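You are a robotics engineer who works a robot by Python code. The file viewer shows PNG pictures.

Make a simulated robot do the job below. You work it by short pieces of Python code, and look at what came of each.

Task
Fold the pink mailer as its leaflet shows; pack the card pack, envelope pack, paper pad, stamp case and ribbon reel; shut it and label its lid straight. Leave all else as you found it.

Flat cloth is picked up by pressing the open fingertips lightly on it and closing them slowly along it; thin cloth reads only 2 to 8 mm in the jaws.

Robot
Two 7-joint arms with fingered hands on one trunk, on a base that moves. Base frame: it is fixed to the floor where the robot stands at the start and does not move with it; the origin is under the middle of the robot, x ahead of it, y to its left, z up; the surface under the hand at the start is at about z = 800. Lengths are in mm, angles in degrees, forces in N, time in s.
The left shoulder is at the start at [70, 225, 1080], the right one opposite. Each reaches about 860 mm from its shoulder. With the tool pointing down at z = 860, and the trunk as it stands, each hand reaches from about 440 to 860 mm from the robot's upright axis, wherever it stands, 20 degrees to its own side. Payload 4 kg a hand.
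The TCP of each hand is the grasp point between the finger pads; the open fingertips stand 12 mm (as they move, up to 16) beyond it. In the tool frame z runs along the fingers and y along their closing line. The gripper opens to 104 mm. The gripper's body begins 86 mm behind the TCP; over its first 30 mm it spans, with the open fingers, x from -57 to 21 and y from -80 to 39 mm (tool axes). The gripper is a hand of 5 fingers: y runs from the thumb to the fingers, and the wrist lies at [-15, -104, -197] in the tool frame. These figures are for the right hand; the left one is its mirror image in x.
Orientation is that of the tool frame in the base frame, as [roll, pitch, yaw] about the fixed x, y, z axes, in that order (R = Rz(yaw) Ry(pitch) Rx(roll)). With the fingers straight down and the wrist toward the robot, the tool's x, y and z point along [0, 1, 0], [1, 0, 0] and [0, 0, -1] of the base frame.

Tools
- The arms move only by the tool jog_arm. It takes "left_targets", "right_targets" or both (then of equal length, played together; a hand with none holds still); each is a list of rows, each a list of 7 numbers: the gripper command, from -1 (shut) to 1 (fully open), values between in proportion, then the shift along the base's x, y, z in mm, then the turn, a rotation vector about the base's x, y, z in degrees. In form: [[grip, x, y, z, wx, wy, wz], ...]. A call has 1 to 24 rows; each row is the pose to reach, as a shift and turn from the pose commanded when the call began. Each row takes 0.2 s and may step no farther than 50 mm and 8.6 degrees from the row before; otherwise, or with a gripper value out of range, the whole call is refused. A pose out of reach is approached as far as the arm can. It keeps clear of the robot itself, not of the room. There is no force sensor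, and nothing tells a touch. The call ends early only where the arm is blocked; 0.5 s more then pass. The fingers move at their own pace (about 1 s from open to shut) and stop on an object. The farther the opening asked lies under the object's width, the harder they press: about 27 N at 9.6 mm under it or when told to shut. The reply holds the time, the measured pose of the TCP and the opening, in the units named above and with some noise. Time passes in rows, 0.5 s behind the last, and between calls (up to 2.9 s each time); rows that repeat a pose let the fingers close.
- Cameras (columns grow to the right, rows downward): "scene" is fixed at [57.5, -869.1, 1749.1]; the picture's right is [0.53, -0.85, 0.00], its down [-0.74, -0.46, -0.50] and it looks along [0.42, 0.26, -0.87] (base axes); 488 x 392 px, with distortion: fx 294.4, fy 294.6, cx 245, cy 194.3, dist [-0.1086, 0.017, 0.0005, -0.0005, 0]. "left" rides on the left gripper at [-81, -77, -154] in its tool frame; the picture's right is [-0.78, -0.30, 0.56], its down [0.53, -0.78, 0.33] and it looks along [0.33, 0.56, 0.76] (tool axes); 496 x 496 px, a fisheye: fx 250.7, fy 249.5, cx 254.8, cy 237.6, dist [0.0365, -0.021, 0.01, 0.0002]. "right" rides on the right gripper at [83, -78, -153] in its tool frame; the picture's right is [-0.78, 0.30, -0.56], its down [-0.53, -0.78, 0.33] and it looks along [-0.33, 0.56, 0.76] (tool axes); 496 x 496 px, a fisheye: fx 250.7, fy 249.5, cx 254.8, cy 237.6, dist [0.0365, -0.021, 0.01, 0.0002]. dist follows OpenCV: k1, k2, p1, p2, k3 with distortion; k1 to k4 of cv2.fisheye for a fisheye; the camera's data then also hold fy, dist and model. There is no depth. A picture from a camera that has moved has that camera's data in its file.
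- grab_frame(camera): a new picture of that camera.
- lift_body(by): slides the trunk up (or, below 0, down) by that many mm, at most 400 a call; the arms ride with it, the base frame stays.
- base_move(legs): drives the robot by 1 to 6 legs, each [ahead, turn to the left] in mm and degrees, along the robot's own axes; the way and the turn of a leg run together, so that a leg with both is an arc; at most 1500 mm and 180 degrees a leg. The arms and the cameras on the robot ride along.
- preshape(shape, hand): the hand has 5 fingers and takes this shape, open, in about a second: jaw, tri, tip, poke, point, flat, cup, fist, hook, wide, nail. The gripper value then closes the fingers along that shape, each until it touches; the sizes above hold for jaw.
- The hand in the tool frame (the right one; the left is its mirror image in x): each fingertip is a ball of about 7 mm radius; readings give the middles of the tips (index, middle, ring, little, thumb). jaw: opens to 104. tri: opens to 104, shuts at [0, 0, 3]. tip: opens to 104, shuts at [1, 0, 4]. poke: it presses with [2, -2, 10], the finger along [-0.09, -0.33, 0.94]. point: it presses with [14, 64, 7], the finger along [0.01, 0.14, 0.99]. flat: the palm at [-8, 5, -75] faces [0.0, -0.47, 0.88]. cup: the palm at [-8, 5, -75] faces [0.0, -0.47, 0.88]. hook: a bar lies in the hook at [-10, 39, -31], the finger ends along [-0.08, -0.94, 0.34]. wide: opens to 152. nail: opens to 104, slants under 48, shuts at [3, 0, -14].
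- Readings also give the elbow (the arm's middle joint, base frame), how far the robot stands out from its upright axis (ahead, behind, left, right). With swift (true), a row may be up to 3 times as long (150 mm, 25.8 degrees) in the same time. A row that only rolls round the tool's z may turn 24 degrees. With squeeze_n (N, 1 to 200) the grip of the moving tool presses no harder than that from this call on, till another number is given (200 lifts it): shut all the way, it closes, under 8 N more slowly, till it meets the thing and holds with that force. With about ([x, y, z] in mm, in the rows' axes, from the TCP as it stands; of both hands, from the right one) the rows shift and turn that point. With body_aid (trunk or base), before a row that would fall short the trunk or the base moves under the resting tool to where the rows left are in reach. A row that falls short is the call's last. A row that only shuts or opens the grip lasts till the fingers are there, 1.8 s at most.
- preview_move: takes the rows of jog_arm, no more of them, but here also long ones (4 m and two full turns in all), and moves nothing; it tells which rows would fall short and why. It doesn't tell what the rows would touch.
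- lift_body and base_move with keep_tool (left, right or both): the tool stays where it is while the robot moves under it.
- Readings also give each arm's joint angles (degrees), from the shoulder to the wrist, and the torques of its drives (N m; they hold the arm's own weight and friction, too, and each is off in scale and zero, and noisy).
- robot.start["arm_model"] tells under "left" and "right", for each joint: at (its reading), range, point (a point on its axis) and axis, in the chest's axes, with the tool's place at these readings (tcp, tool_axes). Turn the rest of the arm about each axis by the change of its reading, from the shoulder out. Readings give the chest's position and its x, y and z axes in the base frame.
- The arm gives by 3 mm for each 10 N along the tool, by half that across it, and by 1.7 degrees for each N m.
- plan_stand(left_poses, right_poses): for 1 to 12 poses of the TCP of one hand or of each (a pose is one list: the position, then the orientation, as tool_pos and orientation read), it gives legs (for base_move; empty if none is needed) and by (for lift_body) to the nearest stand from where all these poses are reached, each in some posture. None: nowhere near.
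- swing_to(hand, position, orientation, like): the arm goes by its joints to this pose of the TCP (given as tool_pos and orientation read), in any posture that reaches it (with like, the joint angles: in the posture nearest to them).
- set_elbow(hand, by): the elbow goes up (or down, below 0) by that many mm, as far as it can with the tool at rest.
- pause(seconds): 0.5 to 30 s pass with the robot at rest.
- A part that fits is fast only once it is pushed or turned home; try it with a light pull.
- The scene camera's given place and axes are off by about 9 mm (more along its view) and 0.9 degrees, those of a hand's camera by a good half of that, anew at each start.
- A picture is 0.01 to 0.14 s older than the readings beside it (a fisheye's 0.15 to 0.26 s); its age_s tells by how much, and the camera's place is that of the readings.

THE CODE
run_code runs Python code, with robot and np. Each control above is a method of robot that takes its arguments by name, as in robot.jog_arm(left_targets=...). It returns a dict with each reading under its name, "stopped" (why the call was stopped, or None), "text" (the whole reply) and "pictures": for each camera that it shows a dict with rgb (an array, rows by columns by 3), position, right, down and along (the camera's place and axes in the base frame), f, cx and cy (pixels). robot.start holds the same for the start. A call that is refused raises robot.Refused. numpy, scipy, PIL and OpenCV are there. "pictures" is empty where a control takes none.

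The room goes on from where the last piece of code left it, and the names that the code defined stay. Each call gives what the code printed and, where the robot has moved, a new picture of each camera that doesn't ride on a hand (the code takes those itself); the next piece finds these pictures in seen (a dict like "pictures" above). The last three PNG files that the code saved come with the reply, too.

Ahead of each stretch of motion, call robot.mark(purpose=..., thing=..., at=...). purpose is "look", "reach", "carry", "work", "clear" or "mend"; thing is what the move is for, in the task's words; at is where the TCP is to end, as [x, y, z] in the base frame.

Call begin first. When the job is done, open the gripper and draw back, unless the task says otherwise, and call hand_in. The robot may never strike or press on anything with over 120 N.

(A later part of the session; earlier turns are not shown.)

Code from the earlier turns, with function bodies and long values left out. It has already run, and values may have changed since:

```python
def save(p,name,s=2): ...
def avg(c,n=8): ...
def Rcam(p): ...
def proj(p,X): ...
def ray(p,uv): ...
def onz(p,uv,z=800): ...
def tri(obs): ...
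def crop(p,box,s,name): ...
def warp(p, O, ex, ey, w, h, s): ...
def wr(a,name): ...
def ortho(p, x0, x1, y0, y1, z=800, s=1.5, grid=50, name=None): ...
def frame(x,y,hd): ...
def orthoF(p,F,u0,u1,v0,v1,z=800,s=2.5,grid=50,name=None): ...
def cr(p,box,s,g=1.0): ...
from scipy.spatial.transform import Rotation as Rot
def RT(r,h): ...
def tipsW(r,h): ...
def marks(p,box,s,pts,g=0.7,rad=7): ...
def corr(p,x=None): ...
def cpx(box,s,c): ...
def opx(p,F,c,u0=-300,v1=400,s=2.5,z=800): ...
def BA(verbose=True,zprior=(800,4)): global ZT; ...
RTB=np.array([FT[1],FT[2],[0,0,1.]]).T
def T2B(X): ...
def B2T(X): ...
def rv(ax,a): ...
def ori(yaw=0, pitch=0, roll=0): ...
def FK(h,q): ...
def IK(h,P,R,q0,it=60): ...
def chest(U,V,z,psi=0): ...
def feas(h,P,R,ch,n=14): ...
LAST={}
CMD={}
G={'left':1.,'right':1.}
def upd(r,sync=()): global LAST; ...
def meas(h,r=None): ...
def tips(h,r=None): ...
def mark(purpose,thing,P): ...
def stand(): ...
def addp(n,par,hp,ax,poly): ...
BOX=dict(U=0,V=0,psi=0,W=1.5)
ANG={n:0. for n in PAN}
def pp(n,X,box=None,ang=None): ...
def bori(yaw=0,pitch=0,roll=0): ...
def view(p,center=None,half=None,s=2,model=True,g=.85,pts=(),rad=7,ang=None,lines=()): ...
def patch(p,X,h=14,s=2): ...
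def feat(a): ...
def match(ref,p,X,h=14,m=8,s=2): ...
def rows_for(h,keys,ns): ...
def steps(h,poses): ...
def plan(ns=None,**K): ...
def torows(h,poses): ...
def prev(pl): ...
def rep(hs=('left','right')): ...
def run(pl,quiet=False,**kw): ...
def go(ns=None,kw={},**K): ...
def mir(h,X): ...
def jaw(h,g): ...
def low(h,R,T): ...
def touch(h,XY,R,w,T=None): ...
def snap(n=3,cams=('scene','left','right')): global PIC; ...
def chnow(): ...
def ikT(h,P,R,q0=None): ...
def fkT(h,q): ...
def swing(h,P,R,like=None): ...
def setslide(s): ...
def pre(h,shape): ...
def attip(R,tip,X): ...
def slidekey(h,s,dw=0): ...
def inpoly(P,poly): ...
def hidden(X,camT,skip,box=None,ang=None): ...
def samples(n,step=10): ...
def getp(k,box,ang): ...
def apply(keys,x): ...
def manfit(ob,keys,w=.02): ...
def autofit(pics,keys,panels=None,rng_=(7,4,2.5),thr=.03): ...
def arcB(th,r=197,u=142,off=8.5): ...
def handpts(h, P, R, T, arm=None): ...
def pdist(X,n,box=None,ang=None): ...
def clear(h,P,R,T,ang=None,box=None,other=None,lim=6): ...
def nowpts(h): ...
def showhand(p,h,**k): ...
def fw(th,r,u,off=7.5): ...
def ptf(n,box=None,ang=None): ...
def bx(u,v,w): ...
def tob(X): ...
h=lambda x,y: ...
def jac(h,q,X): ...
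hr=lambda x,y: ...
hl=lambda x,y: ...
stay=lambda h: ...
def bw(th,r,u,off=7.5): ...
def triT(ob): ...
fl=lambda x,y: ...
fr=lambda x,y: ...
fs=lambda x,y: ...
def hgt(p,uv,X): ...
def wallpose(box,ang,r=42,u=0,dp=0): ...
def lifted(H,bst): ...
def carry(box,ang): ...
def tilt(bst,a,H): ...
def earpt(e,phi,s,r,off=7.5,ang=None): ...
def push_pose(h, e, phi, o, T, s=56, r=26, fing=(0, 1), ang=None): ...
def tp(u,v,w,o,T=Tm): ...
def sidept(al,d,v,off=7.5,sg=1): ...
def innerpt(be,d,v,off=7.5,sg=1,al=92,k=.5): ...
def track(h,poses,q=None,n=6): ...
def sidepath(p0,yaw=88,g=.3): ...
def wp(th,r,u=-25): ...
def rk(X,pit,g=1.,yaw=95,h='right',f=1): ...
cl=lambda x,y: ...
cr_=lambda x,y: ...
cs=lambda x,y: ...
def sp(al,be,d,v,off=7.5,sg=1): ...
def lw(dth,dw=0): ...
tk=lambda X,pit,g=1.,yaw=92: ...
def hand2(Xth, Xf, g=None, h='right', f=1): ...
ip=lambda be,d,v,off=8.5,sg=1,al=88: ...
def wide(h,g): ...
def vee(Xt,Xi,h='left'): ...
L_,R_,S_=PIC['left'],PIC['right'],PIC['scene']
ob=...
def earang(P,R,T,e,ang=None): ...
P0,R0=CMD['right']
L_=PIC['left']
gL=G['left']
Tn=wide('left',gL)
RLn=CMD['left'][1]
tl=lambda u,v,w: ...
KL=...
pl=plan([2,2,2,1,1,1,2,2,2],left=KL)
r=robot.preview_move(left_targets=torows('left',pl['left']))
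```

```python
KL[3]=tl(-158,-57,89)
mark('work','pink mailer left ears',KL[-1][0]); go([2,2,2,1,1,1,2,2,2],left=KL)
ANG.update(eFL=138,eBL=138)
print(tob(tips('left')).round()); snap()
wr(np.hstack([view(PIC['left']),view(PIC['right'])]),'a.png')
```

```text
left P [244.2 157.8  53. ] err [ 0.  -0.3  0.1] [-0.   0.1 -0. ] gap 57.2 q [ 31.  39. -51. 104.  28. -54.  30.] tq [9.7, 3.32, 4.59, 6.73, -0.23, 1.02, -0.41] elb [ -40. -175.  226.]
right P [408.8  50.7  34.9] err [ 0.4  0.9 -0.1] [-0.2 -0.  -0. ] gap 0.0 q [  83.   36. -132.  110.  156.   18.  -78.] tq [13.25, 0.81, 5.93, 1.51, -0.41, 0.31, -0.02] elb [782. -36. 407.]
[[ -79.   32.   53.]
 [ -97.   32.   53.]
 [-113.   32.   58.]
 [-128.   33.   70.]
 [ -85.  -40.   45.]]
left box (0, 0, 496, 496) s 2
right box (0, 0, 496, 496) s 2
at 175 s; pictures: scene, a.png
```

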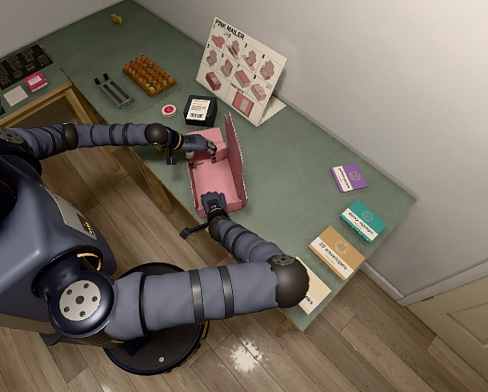

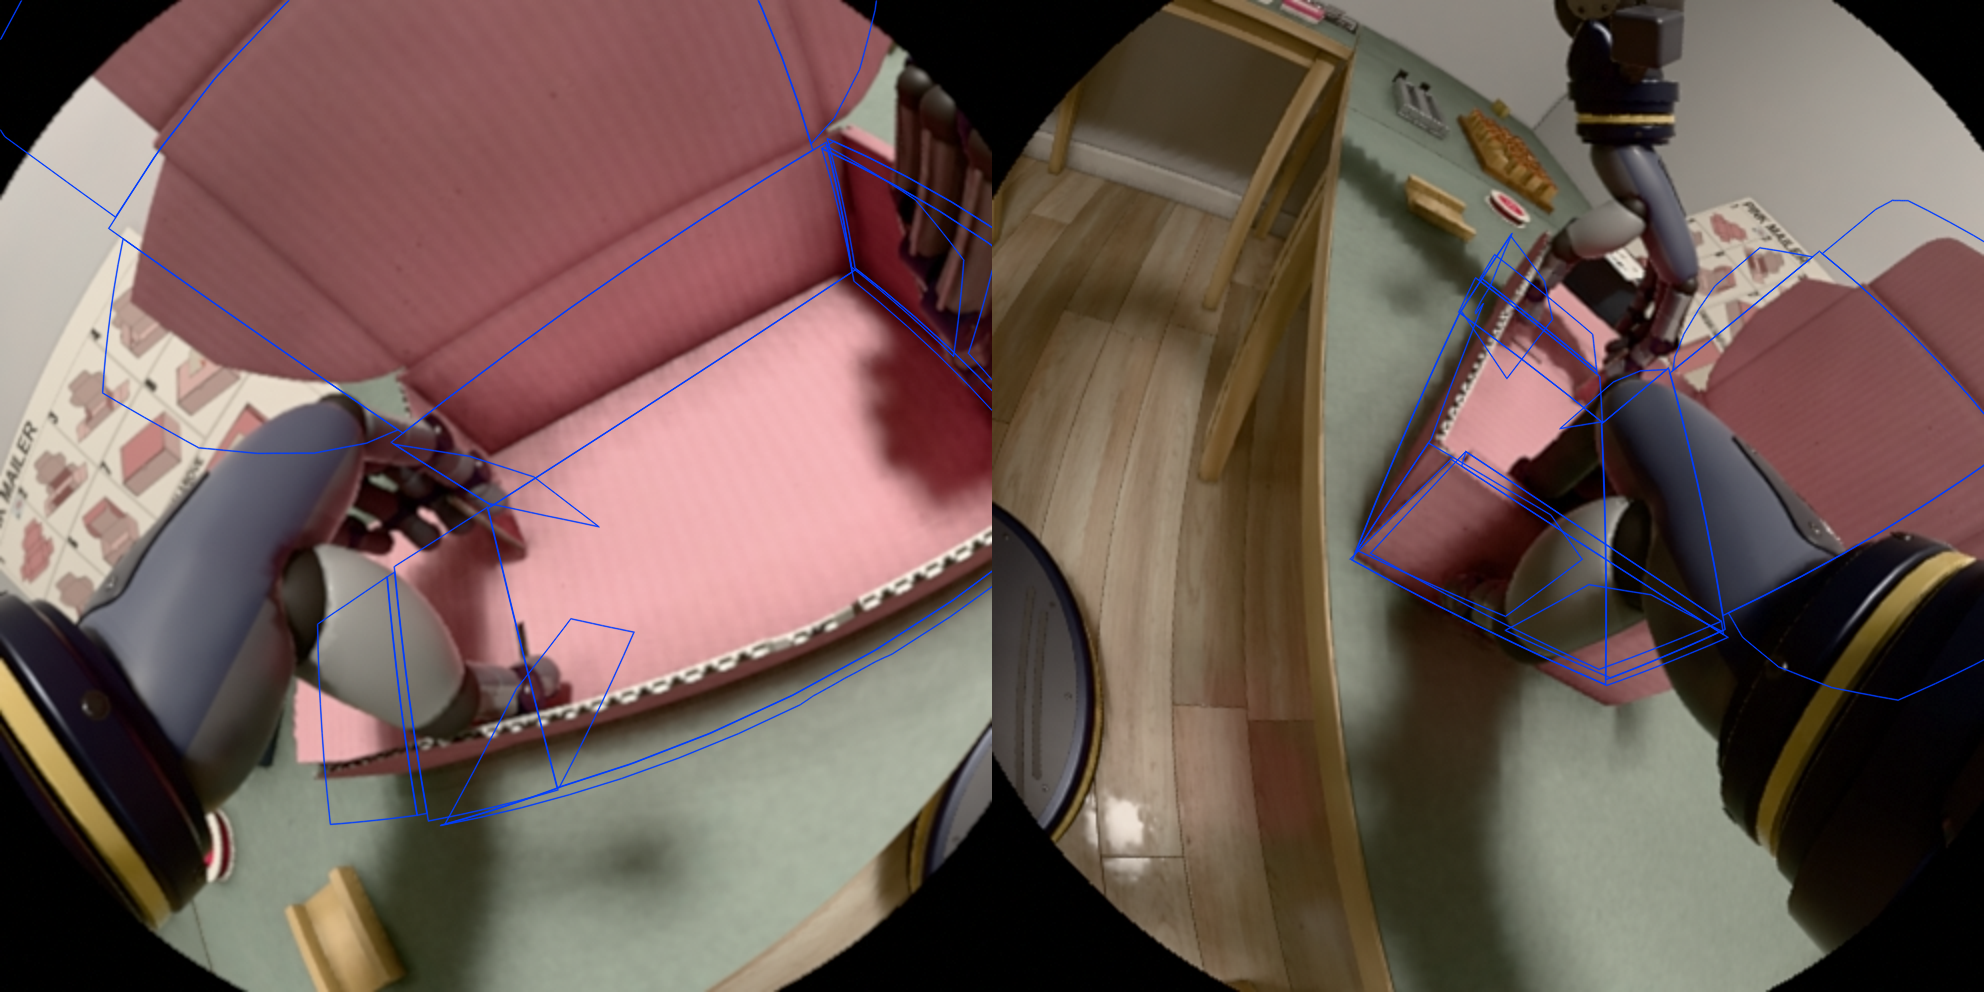

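```python
L_,R_=PIC['left'],PIC['right']
BOX['psi']-=7; BOX['V']+=14; ANG.update(eFL=5,eBL=105)
manfit([(L_,'F',(-112.5,-149),hl(420,745)),(L_,'base',(-112.5,74),hl(492,452)),(L_,'B',(-112.5,149),hl(398,378)),(L_,'eFL',(-183,-131.5),hl(318,772)),(L_,'eBL',(-183,77.5),hl(522,552)),(L_,'lid',(-105,293.5),hl(155,146)),(L_,'iL',(-271,-68),hl(298,760)),(L_,'base',(108,73),hl(845,275)),(L_,'F',(11,-149),hl(858,605)),(R_,'base',(115.5,-75),hr(1353,556)),(R_,'base',(115.5,75),hr(1606,706)),(R_,'F',(-112.5,-149),hr(1546,236)),(R_,'lid',(-105,293.5),hr(1862,290))],['U','V','psi','F','B','eFL','eBL'],w=.05)
print(tob(pp('eFL',[(-160,-144),(-183,-131.5)])).round(1),tob(tips('left')).round(),tob(tips('right')).round(),LAST['right_fingertips'])
wr(np.hstack([view(PIC['left']),view(PIC['right'])]),'a.png')
S_=PIC['scene']; wr(np.hstack([view(S_,center=bx(-60,0,60),half=60,s=8,model=False),view(S_,center=bx(-60,0,60),half=60,s=8,model=True)]),'b.png')
```

```text
{'U': 333.4, 'V': 137.6, 'psi': -30.0, 'F': 82.2, 'B': 87.3, 'eFL': -2.7, 'eBL': 97.8} [-1.   0.7  3.9  3.9  4.1  2.9  6.7 -1.2  1.6  2.5  7.1 10.4 12.2 -1.2  6.1 -6.1 -5.3  2.6  3.8 -0.1  2.  -0.2 -2.7  9.3 -4.2  4.3]
[[-159.9  -85.7   70. ]
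 [-182.9  -85.1   57.5]] [[ -84.    9.   53.]
 [-102.    7.   53.]
 [-118.    6.   58.]
 [-133.    5.   70.]
 [ -83.  -64.   45.]] [[107. -44.  31.]
 [105. -26.  33.]
 [106. -10.  35.]
 [107.   5.  48.]
 [125. -37.  28.]] [[6.1, 1.2, 4.4], [-11.7, 2.3, 2.1], [-27.5, 0.9, -0.2], [-42.5, 2.7, -13.4], [0.7, -17.0, 2.4]]
left box (0, 0, 496, 496) s 2
right box (0, 0, 496, 496) s 2
scene box (151, 103, 271, 223) s 8
scene box (151, 103, 271, 223) s 8
at 175 s; pictures: a.png, b.png
```

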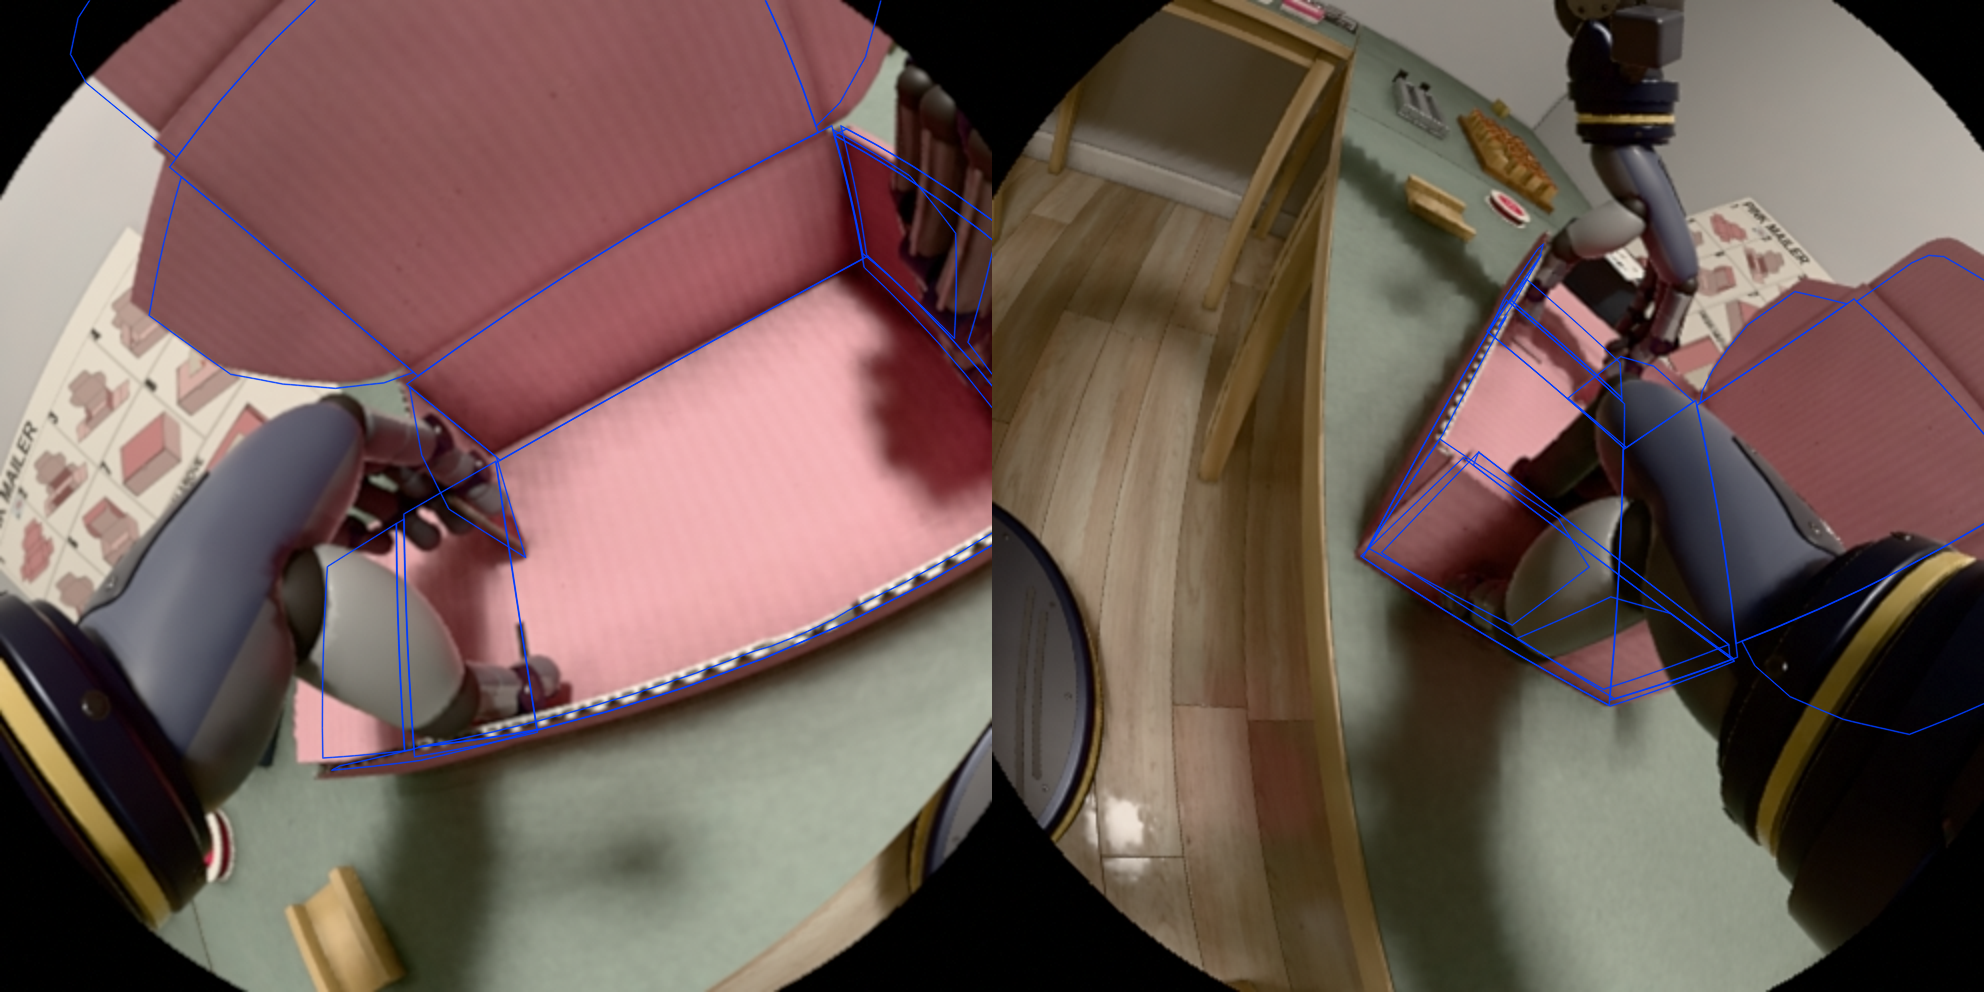

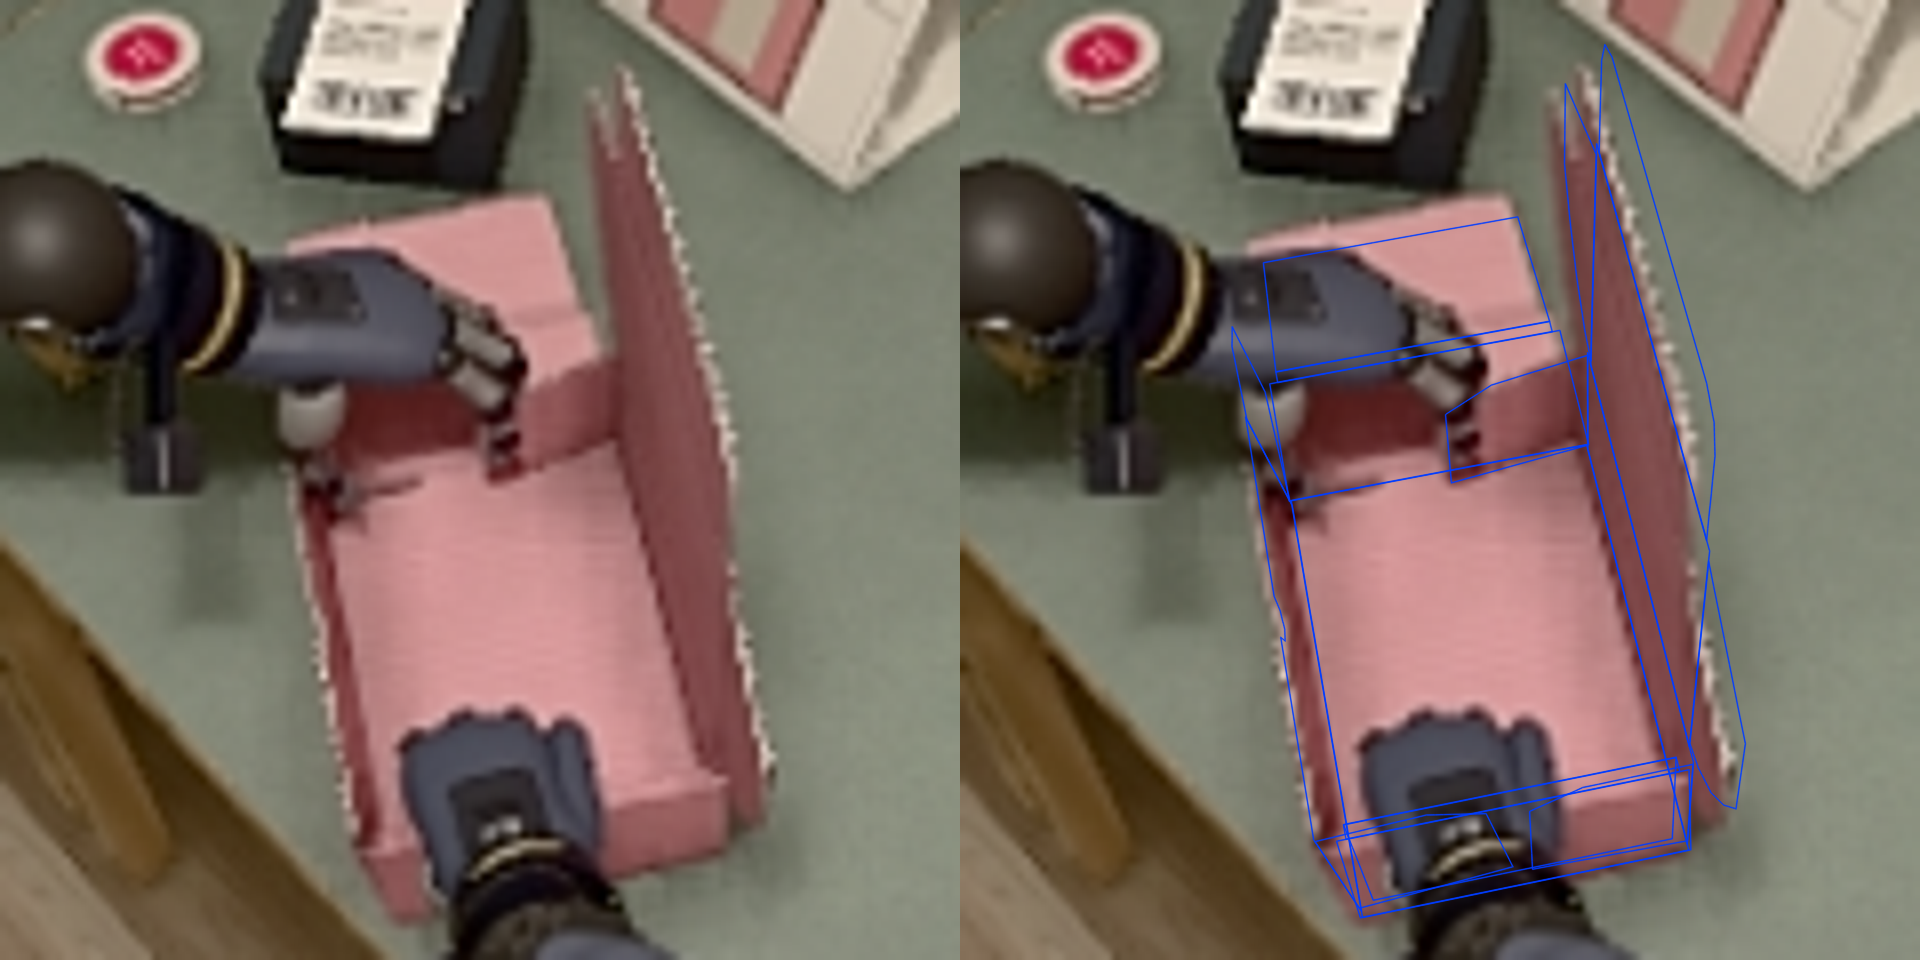

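```python
cs=lambda x,y:cpx((151,103),8,(x,y))
manfit([(L_,'F',(-112.5,-149),hl(420,745)),(L_,'base',(-112.5,74),hl(492,452)),(L_,'B',(-112.5,149),hl(398,378)),(L_,'eFL',(-183,-131.5),hl(318,772)),(L_,'eBL',(-183,77.5),hl(522,552)),(L_,'lid',(-105,293.5),hl(155,146)),(L_,'iL',(-271,-68),hl(298,760)),(L_,'F',(11,-149),hl(858,605)),(R_,'base',(115.5,-75),hr(1353,556)),(R_,'base',(115.5,75),hr(1606,706)),(R_,'F',(-112.5,-149),hr(1546,236)),(S_,'iL',(-271,68),cs(545,196)),(S_,'iL',(-271,-68),cs(286,243)),(S_,'base',(115.5,-75),cs(398,922)),(S_,'base',(115.5,75),cs(726,850))],['U','V','psi','W','ry','rx','F','B','eFL','eBL'],w=.05)
print(tob(pp('eFL',[(-160,-144),(-183,-131.5)])).round(1),tob(tips('left')).round(),tob(tips('right')).round(),tob(pp('base',[(115,74),(115,-74),(-115,74),(-115,-74)])).round(1))
wr(np.hstack([view(PIC['left']),view(PIC['right'])]),'a.png')
```

```text
{'U': 332.3, 'V': 137.1, 'psi': -29.8, 'W': 2.6, 'ry': 2.9, 'rx': 1.0, 'F': 83.7, 'B': 89.0, 'eFL': -3.3, 'eBL': 99.8} [-4.1  0.8 -1.1  1.8 -0.1 -0.1 -0.8  0.1  0.8  1.3 -0.3 -1.2  2.5 -0.7  1.6  0.3  0.8  1.5 -0.5 -0.7 -0.6  6.4  0.8 -0.1  1.1  0.2  0.2 -0.1  0.3  0. ]
[[-156.2  -85.8   78.4]
 [-179.8  -85.5   67. ]] [[ -84.   10.   53.]
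 [-101.    8.   53.]
 [-117.    7.   58.]
 [-133.    6.   70.]
 [ -82.  -62.   45.]] [[107. -43.  31.]
 [106. -25.  33.]
 [107. -10.  35.]
 [108.   6.  48.]
 [125. -37.  28.]] [[ 114.9   74.1   -2. ]
 [ 114.9  -73.9   -4.5]
 [-114.9   73.9    9.6]
 [-114.9  -74.1    7.1]]
left box (0, 0, 496, 496) s 2
right box (0, 0, 496, 496) s 2
at 175 s; pictures: a.png
```

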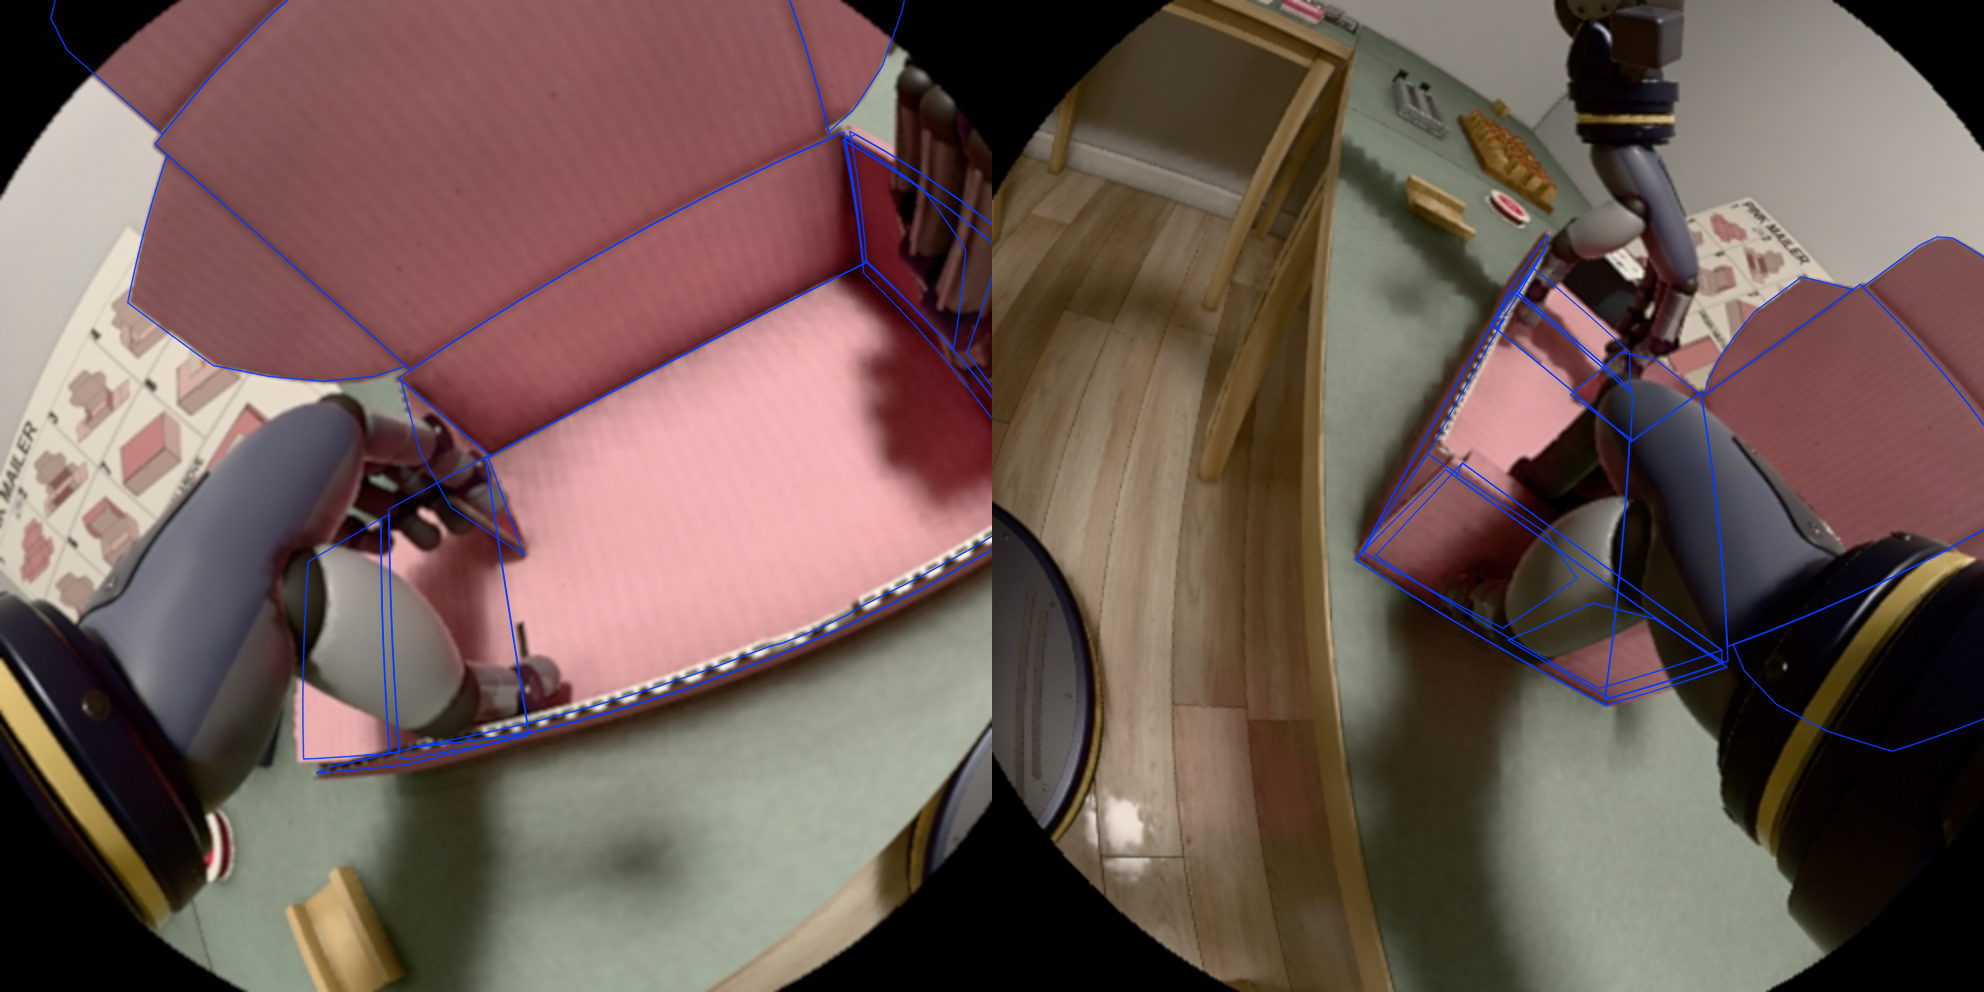

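```python
BOX.update(W=1,rx=0,ry=0); ANG.update(eFL=5,eBL=55,F=83.5,B=88)
Pa,Ra=bx(112,-45,135),bori(80,22,0)
Pb,Rb=bx(12,-84,125),bori(0,5,0)
qa,e,el=ikT('right',Pa,Ra); print(np.round(qa),e)
sol=[(m,q,el) for m,q,el in feas('right',Pb,Rb,chnow(),40) if q[5]<0]
for m,q,el in sol[:8]: print(round(m),np.round(q),el.round())
qb=min(sol,key=lambda s:abs(s[2][2]-230))[1]; print(np.round(qb))
for s in np.linspace(0,1,9):
    P,R,pts=fkT('right',qa+(qb-qa)*s); print(tob(P).round(),(R@[0,0,1]).round(2),clear('right',P,R,jaw('right',0),lim=25))
# direct jog on the present branch, and later carry poses
K=[(Pa,Ra,0),(bx(60,-75,130),bori(40,12,0),0),(Pb,Rb,0),(bx(12,-78,40),bori(0,0,0),0),(np.array([435,39,42.]),ori(25,-10,0),-1)]
for o in track('right',K): print(*o)
print(robot.preview_move(right_targets=torows('right',K))['text'][:300])
print(B2T([692,-71,811]))
```

```text
[  95.   39. -135.  128.  163.   39.  -73.] 0.2799337088258478
3 [  73.   -4.  -99.   96.   40. -112.  128.] [557.  -2. 350.]
2 [  20.  -18.  -53.   96.  -40. -113.   67.] [ 488. -196.  165.]
1 [  71.   -4.  -97.   96.   37. -114.  126.] [559.  -5. 339.]
1 [  15.  -22.  -48.   96.  -47. -108.   62.] [ 468. -224.  164.]
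1 [  70.   -4.  -97.   96.   37. -114.  126.] [559.  -6. 337.]
1 [  22.  -17.  -54.   96.  -37. -114.   69.] [ 494. -186.  167.]
1 [  15.  -22.  -48.   96.  -47. -108.   62.] [ 468. -224.  164.]
1 [  15.  -22.  -48.   96.  -47. -108.   62.] [ 468. -224.  164.]
[  22.  -17.  -54.   96.  -37. -114.   69.]
[112. -45. 135.] [-0.3  0.2 -0.9] {}
[  60. -174.  161.] [-0.6 -0.  -0.8] {}
[  60. -272.  165.] [-0.5 -0.2 -0.8] {}
[  57. -317.  145.] [-0.4 -0.3 -0.9] {}
[  20. -317.  124.] [-0.3 -0.1 -0.9] {}
[ -37. -278.  121.] [-0.2  0.  -1. ] {}
[ -74. -209.  132.] [-0.1  0.1 -1. ] {}
[ -59. -132.  137.] [-0.   0.1 -1. ] {}
[ 12. -84. 125.] [ 0.   0.1 -1. ] {}
[  95.   39. -135.  128.  163.   39.  -73.] 0.3 [800. -44. 460.]
[   2.   -6.  -42.  123.  153.   84. -156.] 0.0 [ 556. -288.  125.]
[  15.  -22.  -48.   96.  133.  108. -118.] 0.3 [ 468. -224.  164.]
[  12.  -19.  -44.   88.  139.   98. -112.] 0.0 [ 484. -238.  153.]
[   2.   -1.  -22.  117.  163.   92. -171.] 94.5 [ 592. -281.  122.]
right hand would fall short: row 2, 3, 4, 5 (row 2: joint 3, 5 at its end (1 is at the shoulder); short by 49.0 mm and 34.0 degrees; another posture of the arm reaches the last pose; with body_aid the robot looks for a place from which the rows are in reach)
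right fingertips at the last pose, as now
[-111.7  237.1   11. ]
at 175 s; pictures: scene
```

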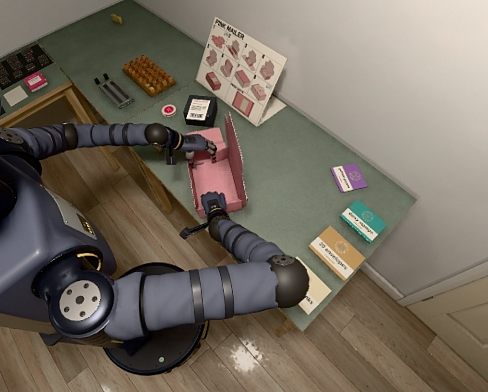

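```python
def pose6(P,R): return [float(x) for x in T2B(P)]+[float(x) for x in Rot.from_matrix(RTB@R).as_euler('xyz',degrees=True)]
for u,pit in [(15,8),(15,18),(30,14)]:
    Pb,Rb=bx(u,-86,105),bori(3,pit+6,0); Pg,Rg=bx(u,-78,42),bori(0,pit,0)
    print(u,pit,robot.plan_stand(right_poses=[pose6(Pb,Rb),pose6(Pg,Rg),pose6([435,39,42.],ori(25,-8,0))])['text'][:200])
    sol=[(m,q,el) for m,q,el in feas('right',Pb,Rb,chnow(),40) if q[5]<0]
    for m,q,el in sol[:3]: print('  ',round(m),np.round(q),el.round())
for pit,yaw in [(45,95),(55,95)]:
    K=[(bx(120,-40,105),bori(90,25,0),0),(bx(150,-60,140),bori(yaw,pit,0),0)]
    o=track('right',K); print(o[-1]); qa=o[-1][0]
    Pb,Rb=bx(20,-86,115),bori(3,20,0)
    sol=[(m,q,el) for m,q,el in feas('right',Pb,Rb,chnow(),40) if q[5]<0]; qb=sol[0][1]; print(np.round(qb))
    for s in np.linspace(0,1,7):
        P,R,pts=fkT('right',qa+(qb-qa)*s); print('  ',tob(P).round(),(R@[0,0,1]).round(2),clear('right',P,R,jaw('right',0),lim=25))
```

```text
15 8 legs: [[0.0, -90.0], [-75.0, 0.0], [0.0, 90.0]]
by: 0.0
   7 [  15.  -16.  -57.   95.  -49. -105.   68.] [ 499. -225.  151.]
   7 [  14.  -16.  -56.   95.  -50. -104.   67.] [ 497. -228.  151.]
   6 [  13.  -17.  -56.   95.  -51. -103.   67.] [ 494. -232.  150.]
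15 18 legs: [[0.0, -90.0], [-75.0, 0.0], [0.0, 90.0]]
by: 0.0
   9 [  16.  -14.  -64.   93.  -55. -105.   73.] [ 511. -220.  148.]
   9 [  16.  -14.  -63.   93.  -55. -104.   73.] [ 510. -221.  148.]
   9 [  17.  -13.  -65.   93.  -54. -106.   74.] [ 514. -213.  149.]
30 14 legs: [[0.0, -90.0], [-75.0, 0.0], [0.0, 90.0]]
by: 0.0
   9 [  15.  -12.  -62.   97.  -52. -106.   71.] [ 521. -221.  144.]
   9 [  15.  -12.  -62.   97.  -52. -106.   71.] [ 521. -221.  145.]
   8 [   9.  -15.  -57.   97.  -58. -101.   67.] [ 504. -253.  142.]
(array([  5.,  52., -41., 121., 115., -16., -75.]), np.float64(0.1), array([ 860., -274.,  241.]))
[  14.  -15.  -59.   96.  -55. -104.   68.]
   [149. -64. 137.] [-0.7  0.3 -0.7] {}
   [ 124. -125.   84.] [-0.6  0.1 -0.8] {}
   [ 105. -157.   25.] [-0.4 -0.1 -0.9] {'F:palm': 10.9, 'F:f3': 13.5, 'eFR:palm': 14.0, 'eFR:f3': 20.0, 'sR:palm': 17.3, 'pR:palm': 19.9, 'iR:palm': 19.9}
   [  83. -156.  -14.] [-0.1 -0.1 -1. ] {'F:palm': 3.5, 'F:f3': 9.8, 'eFR:palm': 6.1, 'sR:palm': 12.8, 'pR:palm': 15.6, 'iR:palm': 15.6, 'table:f2': -7.9, 'table:f3': -7.0, 'table:f0': 15.1, 'table:f1': 0.0}
   [  58. -133.  -17.] [ 0.1 -0.1 -1. ] {'base:f2': 6.2, 'base:f3': -3.1, 'base:f1': 21.0, 'F:palm': -12.5, 'F:f3': -10.4, 'F:f2': -0.7, 'F:f1': 15.6, 'eFR:palm': 23.8, 'table:f2': -8.3, 'table:f3': -7.0, 'table:f0': -8.7, 'table:f1': -8.7}
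   [  32. -104.   27.] [ 0.1  0.1 -1. ] {'base:f2': 24.1, 'base:f0': 16.6, 'base:f1': 17.7, 'F:palm': 18.3, 'F:f0': -8.2, 'F:f3': 18.0, 'F:f2': 9.5, 'F:f1': -1.2, 'table:th': 16.6, 'table:f0': 17.5, 'table:f1': 19.5}
   [ 20. -86. 115.] [ 0.1  0.3 -0.9] {}
(array([ 47.,  61., -97., 116.,  54.,  30.,  -6.]), np.float64(0.0), array([ 883., -179.,  326.]))
[  14.  -15.  -60.   96.  -55. -104.   68.]
   [149. -59. 143.] [-0.7  0.3 -0.6] {}
   [ 102. -123.   78.] [-0.6  0.2 -0.8] {}
   [  53. -145.   35.] [-0.5  0.2 -0.9] {'F:f3': 20.6, 'table:th': 20.5}
   [   3. -135.   26.] [-0.3  0.3 -0.9] {'F:f2': 22.3, 'F:f3': 7.5, 'F:palm': 24.7, 'table:th': 3.7}
   [ -28. -109.   47.] [-0.1  0.4 -0.9] {'F:f2': -1.3, 'F:f3': 10.8, 'F:f0': 15.0, 'F:f1': -0.8}
   [-23. -85.  82.] [ 0.1  0.4 -0.9] {'F:th': 19.3, 'F:f0': 16.5}
   [ 20. -86. 115.] [ 0.1  0.3 -0.9] {}
at 175 s; pictures: scene
```

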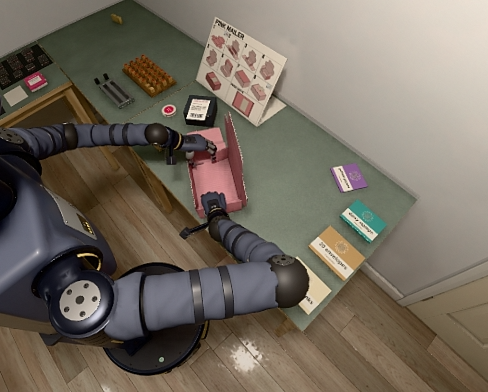

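```python
Pc,Rc=CMD['right']; Bc=dict(BOX)
def carry(U,V,psi,dp=0,dw=0,Pc=Pc,Rc=Rc,Bc=Bc):
    Rz=rv([0,0,1],psi-Bc['psi']); P=Rz@(Pc-[Bc['U'],Bc['V'],0])+[U,V,dw]; R=Rz@Rc
    return P,rv(R@[1,0,0],dp)@R
for U,V,psi in [(400,115,-10),(400,110,5),(390,100,25),(420,115,-20)]:
    for dp in (0,8):
        K=[carry(Bc['U']+(U-Bc['U'])*s,Bc['V']+(V-Bc['V'])*s,Bc['psi']+(psi-Bc['psi'])*s,dp*min(1,2*s))+(-1,) for s in np.linspace(0,1,9)[1:]]
        print(U,V,psi,dp,np.degrees(np.arcsin((K[-1][1]@[0,1,0])[2])).round(),robot.preview_move(right_targets=torows('right',K))['text'].split('\n')[0][:170],track('right',K,n=2)[-1])
```

```text
400 115 -10 0 15.0 every row is in reach (array([  74.,   52., -115.,   98.,  146.,  -22.,  -91.]), np.float64(0.1), array([ 851., -100.,  381.]))
400 115 -10 8 7.0 every row is in reach (array([  89.,   44., -134.,  101.,  152.,  -15.,  -87.]), np.float64(0.1), array([819., -60., 434.]))
400 110 5 0 15.0 every row is in reach (array([  73.,   46., -110.,   84.,  147.,  -44., -101.]), np.float64(0.3), array([827., -78., 372.]))
400 110 5 8 7.0 every row is in reach (array([  85.,   41., -126.,   88.,  150.,  -35.,  -97.]), np.float64(0.2), array([808., -52., 416.]))
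390 100 25 0 15.0 every row is in reach (array([  73.,   32., -108.,   62.,  147.,  -68., -113.]), np.float64(0.0), array([761., -35., 358.]))
390 100 25 8 7.0 every row is in reach (array([  81.,   31., -120.,   69.,  148.,  -59., -110.]), np.float64(0.0), array([757., -23., 395.]))
420 115 -20 0 15.0 every row is in reach (array([  75.,   56., -120.,  106.,  144.,   -9.,  -85.]), np.float64(0.2), array([ 867., -117.,  390.]))
420 115 -20 8 7.0 every row is in reach (array([  92.,   46., -140.,  108.,  154.,   -2.,  -84.]), np.float64(0.1), array([830., -69., 444.]))
at 175 s; pictures: scene
```

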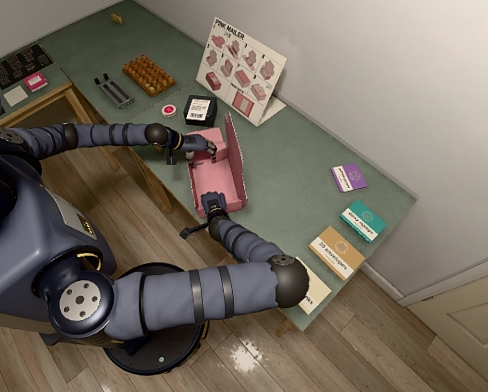

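```python
Bn=dict(BOX,U=390,V=100,psi=25)
def inb(B,f,*a,**k):
    old=dict(BOX); BOX.update(B)
    try: return f(*a,**k)
    finally: BOX.update(old)
Bs=[dict(Bc),dict(Bc),dict(Bc,U=352,V=132,psi=-20),dict(Bc,U=380,V=116,psi=2),dict(Bn,psi=26.5)]
KR=[(Pc,Rc,-1.),carry(Bc['U'],Bc['V'],Bc['psi'],3)+(-1.,)]+[carry(b['U'],b['V'],b['psi'],8)+(-1.,) for b in Bs[2:]]
P0,R0=CMD['left']
Ph,Rh=inb(Bn,bx,-205,-118,85),inb(Bn,bori,-68,22,0)
KL=[(P0+[0,0,30],R0,gL),(P0+[-5,-22,62],R0,gL),(np.array([232,60,122.]),ori(-34,12,0),-.6),(np.array([240,-35,112.]),ori(-40,18,0),-1.),(Ph,Rh,-1.)]
ns=[1,2,3,3,4]
pl=plan(ns,left=KL,right=KR); n=len(pl['left']); print(n)
Rz0=Rc
for (P,R,g_),(P2,R2,_) in zip(pl['left'],pl['right']):
    x=R2@[1,0,0]; x0=Rc@[1,0,0]; dpsi=np.degrees(np.arctan2(x0[0]*x[1]-x0[1]*x[0],x0[:2]@x[:2])); c=P2-rv([0,0,1],dpsi)@(Pc-[Bc['U'],Bc['V'],0]); b=dict(Bc,U=c[0],V=c[1],psi=Bc['psi']+dpsi)
    print(P.round(),np.round([b['U'],b['V'],b['psi']]),clear('left',P,R,wide('left',g_),box=b,lim=18),pp('iL',[(-273,68),(-273,-68)],b)[:,:2].round().tolist())
r=prev(pl)
```

```text
13
[244. 158.  83.] [332. 137. -30.] {'F:th': 13.0} [[129.0, 332.0], [62.0, 214.0]]
[242. 151. 103.] [332. 137. -30.] {'F:th': 17.9} [[129.0, 332.0], [62.0, 214.0]]
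[239. 136. 115.] [332. 137. -30.] {} [[129.0, 332.0], [62.0, 214.0]]
[236. 116. 119.] [336. 136. -28.] {} [[127.0, 326.0], [63.0, 206.0]]
[233.  89. 121.] [344. 135. -25.] {} [[123.0, 310.0], [67.0, 186.0]]
[232.  60. 122.] [352. 132. -20.] {} [[119.0, 289.0], [72.0, 161.0]]
[233.  27. 120.] [362. 128. -14.] {} [[113.0, 259.0], [80.0, 127.0]]
[237.  -8. 117.] [373. 122.  -6.] {} [[108.0, 217.0], [95.0, 81.0]]
[240. -35. 112.] [380. 116.   2.] {} [[105.0, 174.0], [110.0, 39.0]]
[244. -55. 106.] [382. 111.   9.] {} [[102.0, 134.0], [123.0, 0.0]]
[248. -72.  97.] [384. 106.  17.] {} [[103.0, 94.0], [142.0, -37.0]]
[252. -85.  90.] [387. 102.  23.] {} [[109.0, 60.0], [162.0, -66.0]]
[254. -94.  85.] [390. 100.  27.] {} [[115.0, 39.0], [176.0, -83.0]]
13 rows: every row is in reach
left fingertips at the last pose, as now bent (base frame): [[290.0, -369.0, 895.0], [305.0, -361.0, 895.0], [318.0, -351.0, 899.0], [329.0, -341.0, 911.0], [260.0, -309.0, 869.0]]
right fingertips at the last pose, as now bent (base frame): [[407.0, -635.0, 831.0], [423.0, -629.0, 833.0], [439.0, -627.0, 835.0], [453.0, -622.0, 848.0], [417.0, -651.0, 830.0]]
at 175 s; pictures: scene
```

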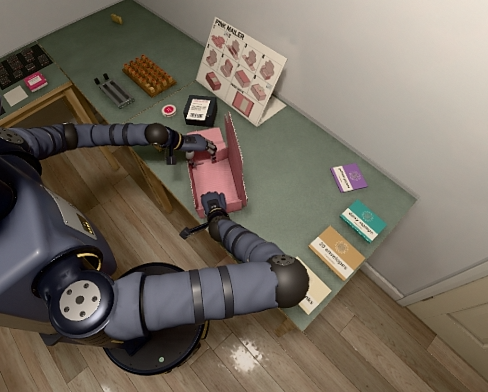

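```python
print(B2T(onz(corr(S_),np.array([cs(285,172),cs(497,187)]))).round())
Bs=[dict(Bc),dict(Bc),dict(Bc,U=372,V=130,psi=-22),dict(Bc,U=390,V=116,psi=2),dict(Bn,psi=26.5)]
KR=[(Pc,Rc,-1.),carry(Bc['U']+2,Bc['V'],Bc['psi'],3)+(-1.,)]+[carry(b['U'],b['V'],b['psi'],8)+(-1.,) for b in Bs[2:]]
pl=plan([1,2,3,3,4],left=KL,right=KR); r=robot.preview_move(left_targets=torows('left',pl['left']),right_targets=torows('right',pl['right'])); print(r['text'][:60])
if 'every row' in r['text']:
    mark('carry','pink mailer',KR[-1][0]); run(pl)
    BOX.update(Bn); snap()
    wr(np.hstack([view(PIC['left']),view(PIC['right'])]),'a.png')
    S_=PIC['scene']; wr(view(S_,center=bx(-40,0,40),half=80,s=7,model=True),'b.png')
```

```text
[[  6. 246.   0.]
 [ 94. 323.   0.]]
every row is in reach
left fingertips at the last pose, as n
left P [252.8 -93.1  87. ] err [-1.3  0.4  2. ] [-0.1  0.4 -0.1] gap 0.2 q [-18.  65. -40. 142.  -9. -28.  44.] tq [0.71, 7.03, 1.93, 8.08, -0.41, 0.9, -0.35] elb [-135. -356.  304.]
right P [504.  114.   34.8] err [-0.9 -0.9 -0.2] [-0.2  0.2  0.3] gap 0.0 q [  76.   32. -110.   68.  139.  -63. -106.] tq [16.91, 1.3, 5.98, 0.04, 0.77, -0.47, -0.08] elb [762. -31. 371.]
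left box (0, 0, 496, 496) s 2
right box (0, 0, 496, 496) s 2
scene box (126, 112, 286, 272) s 7
at 179 s; pictures: scene, a.png, b.png
```

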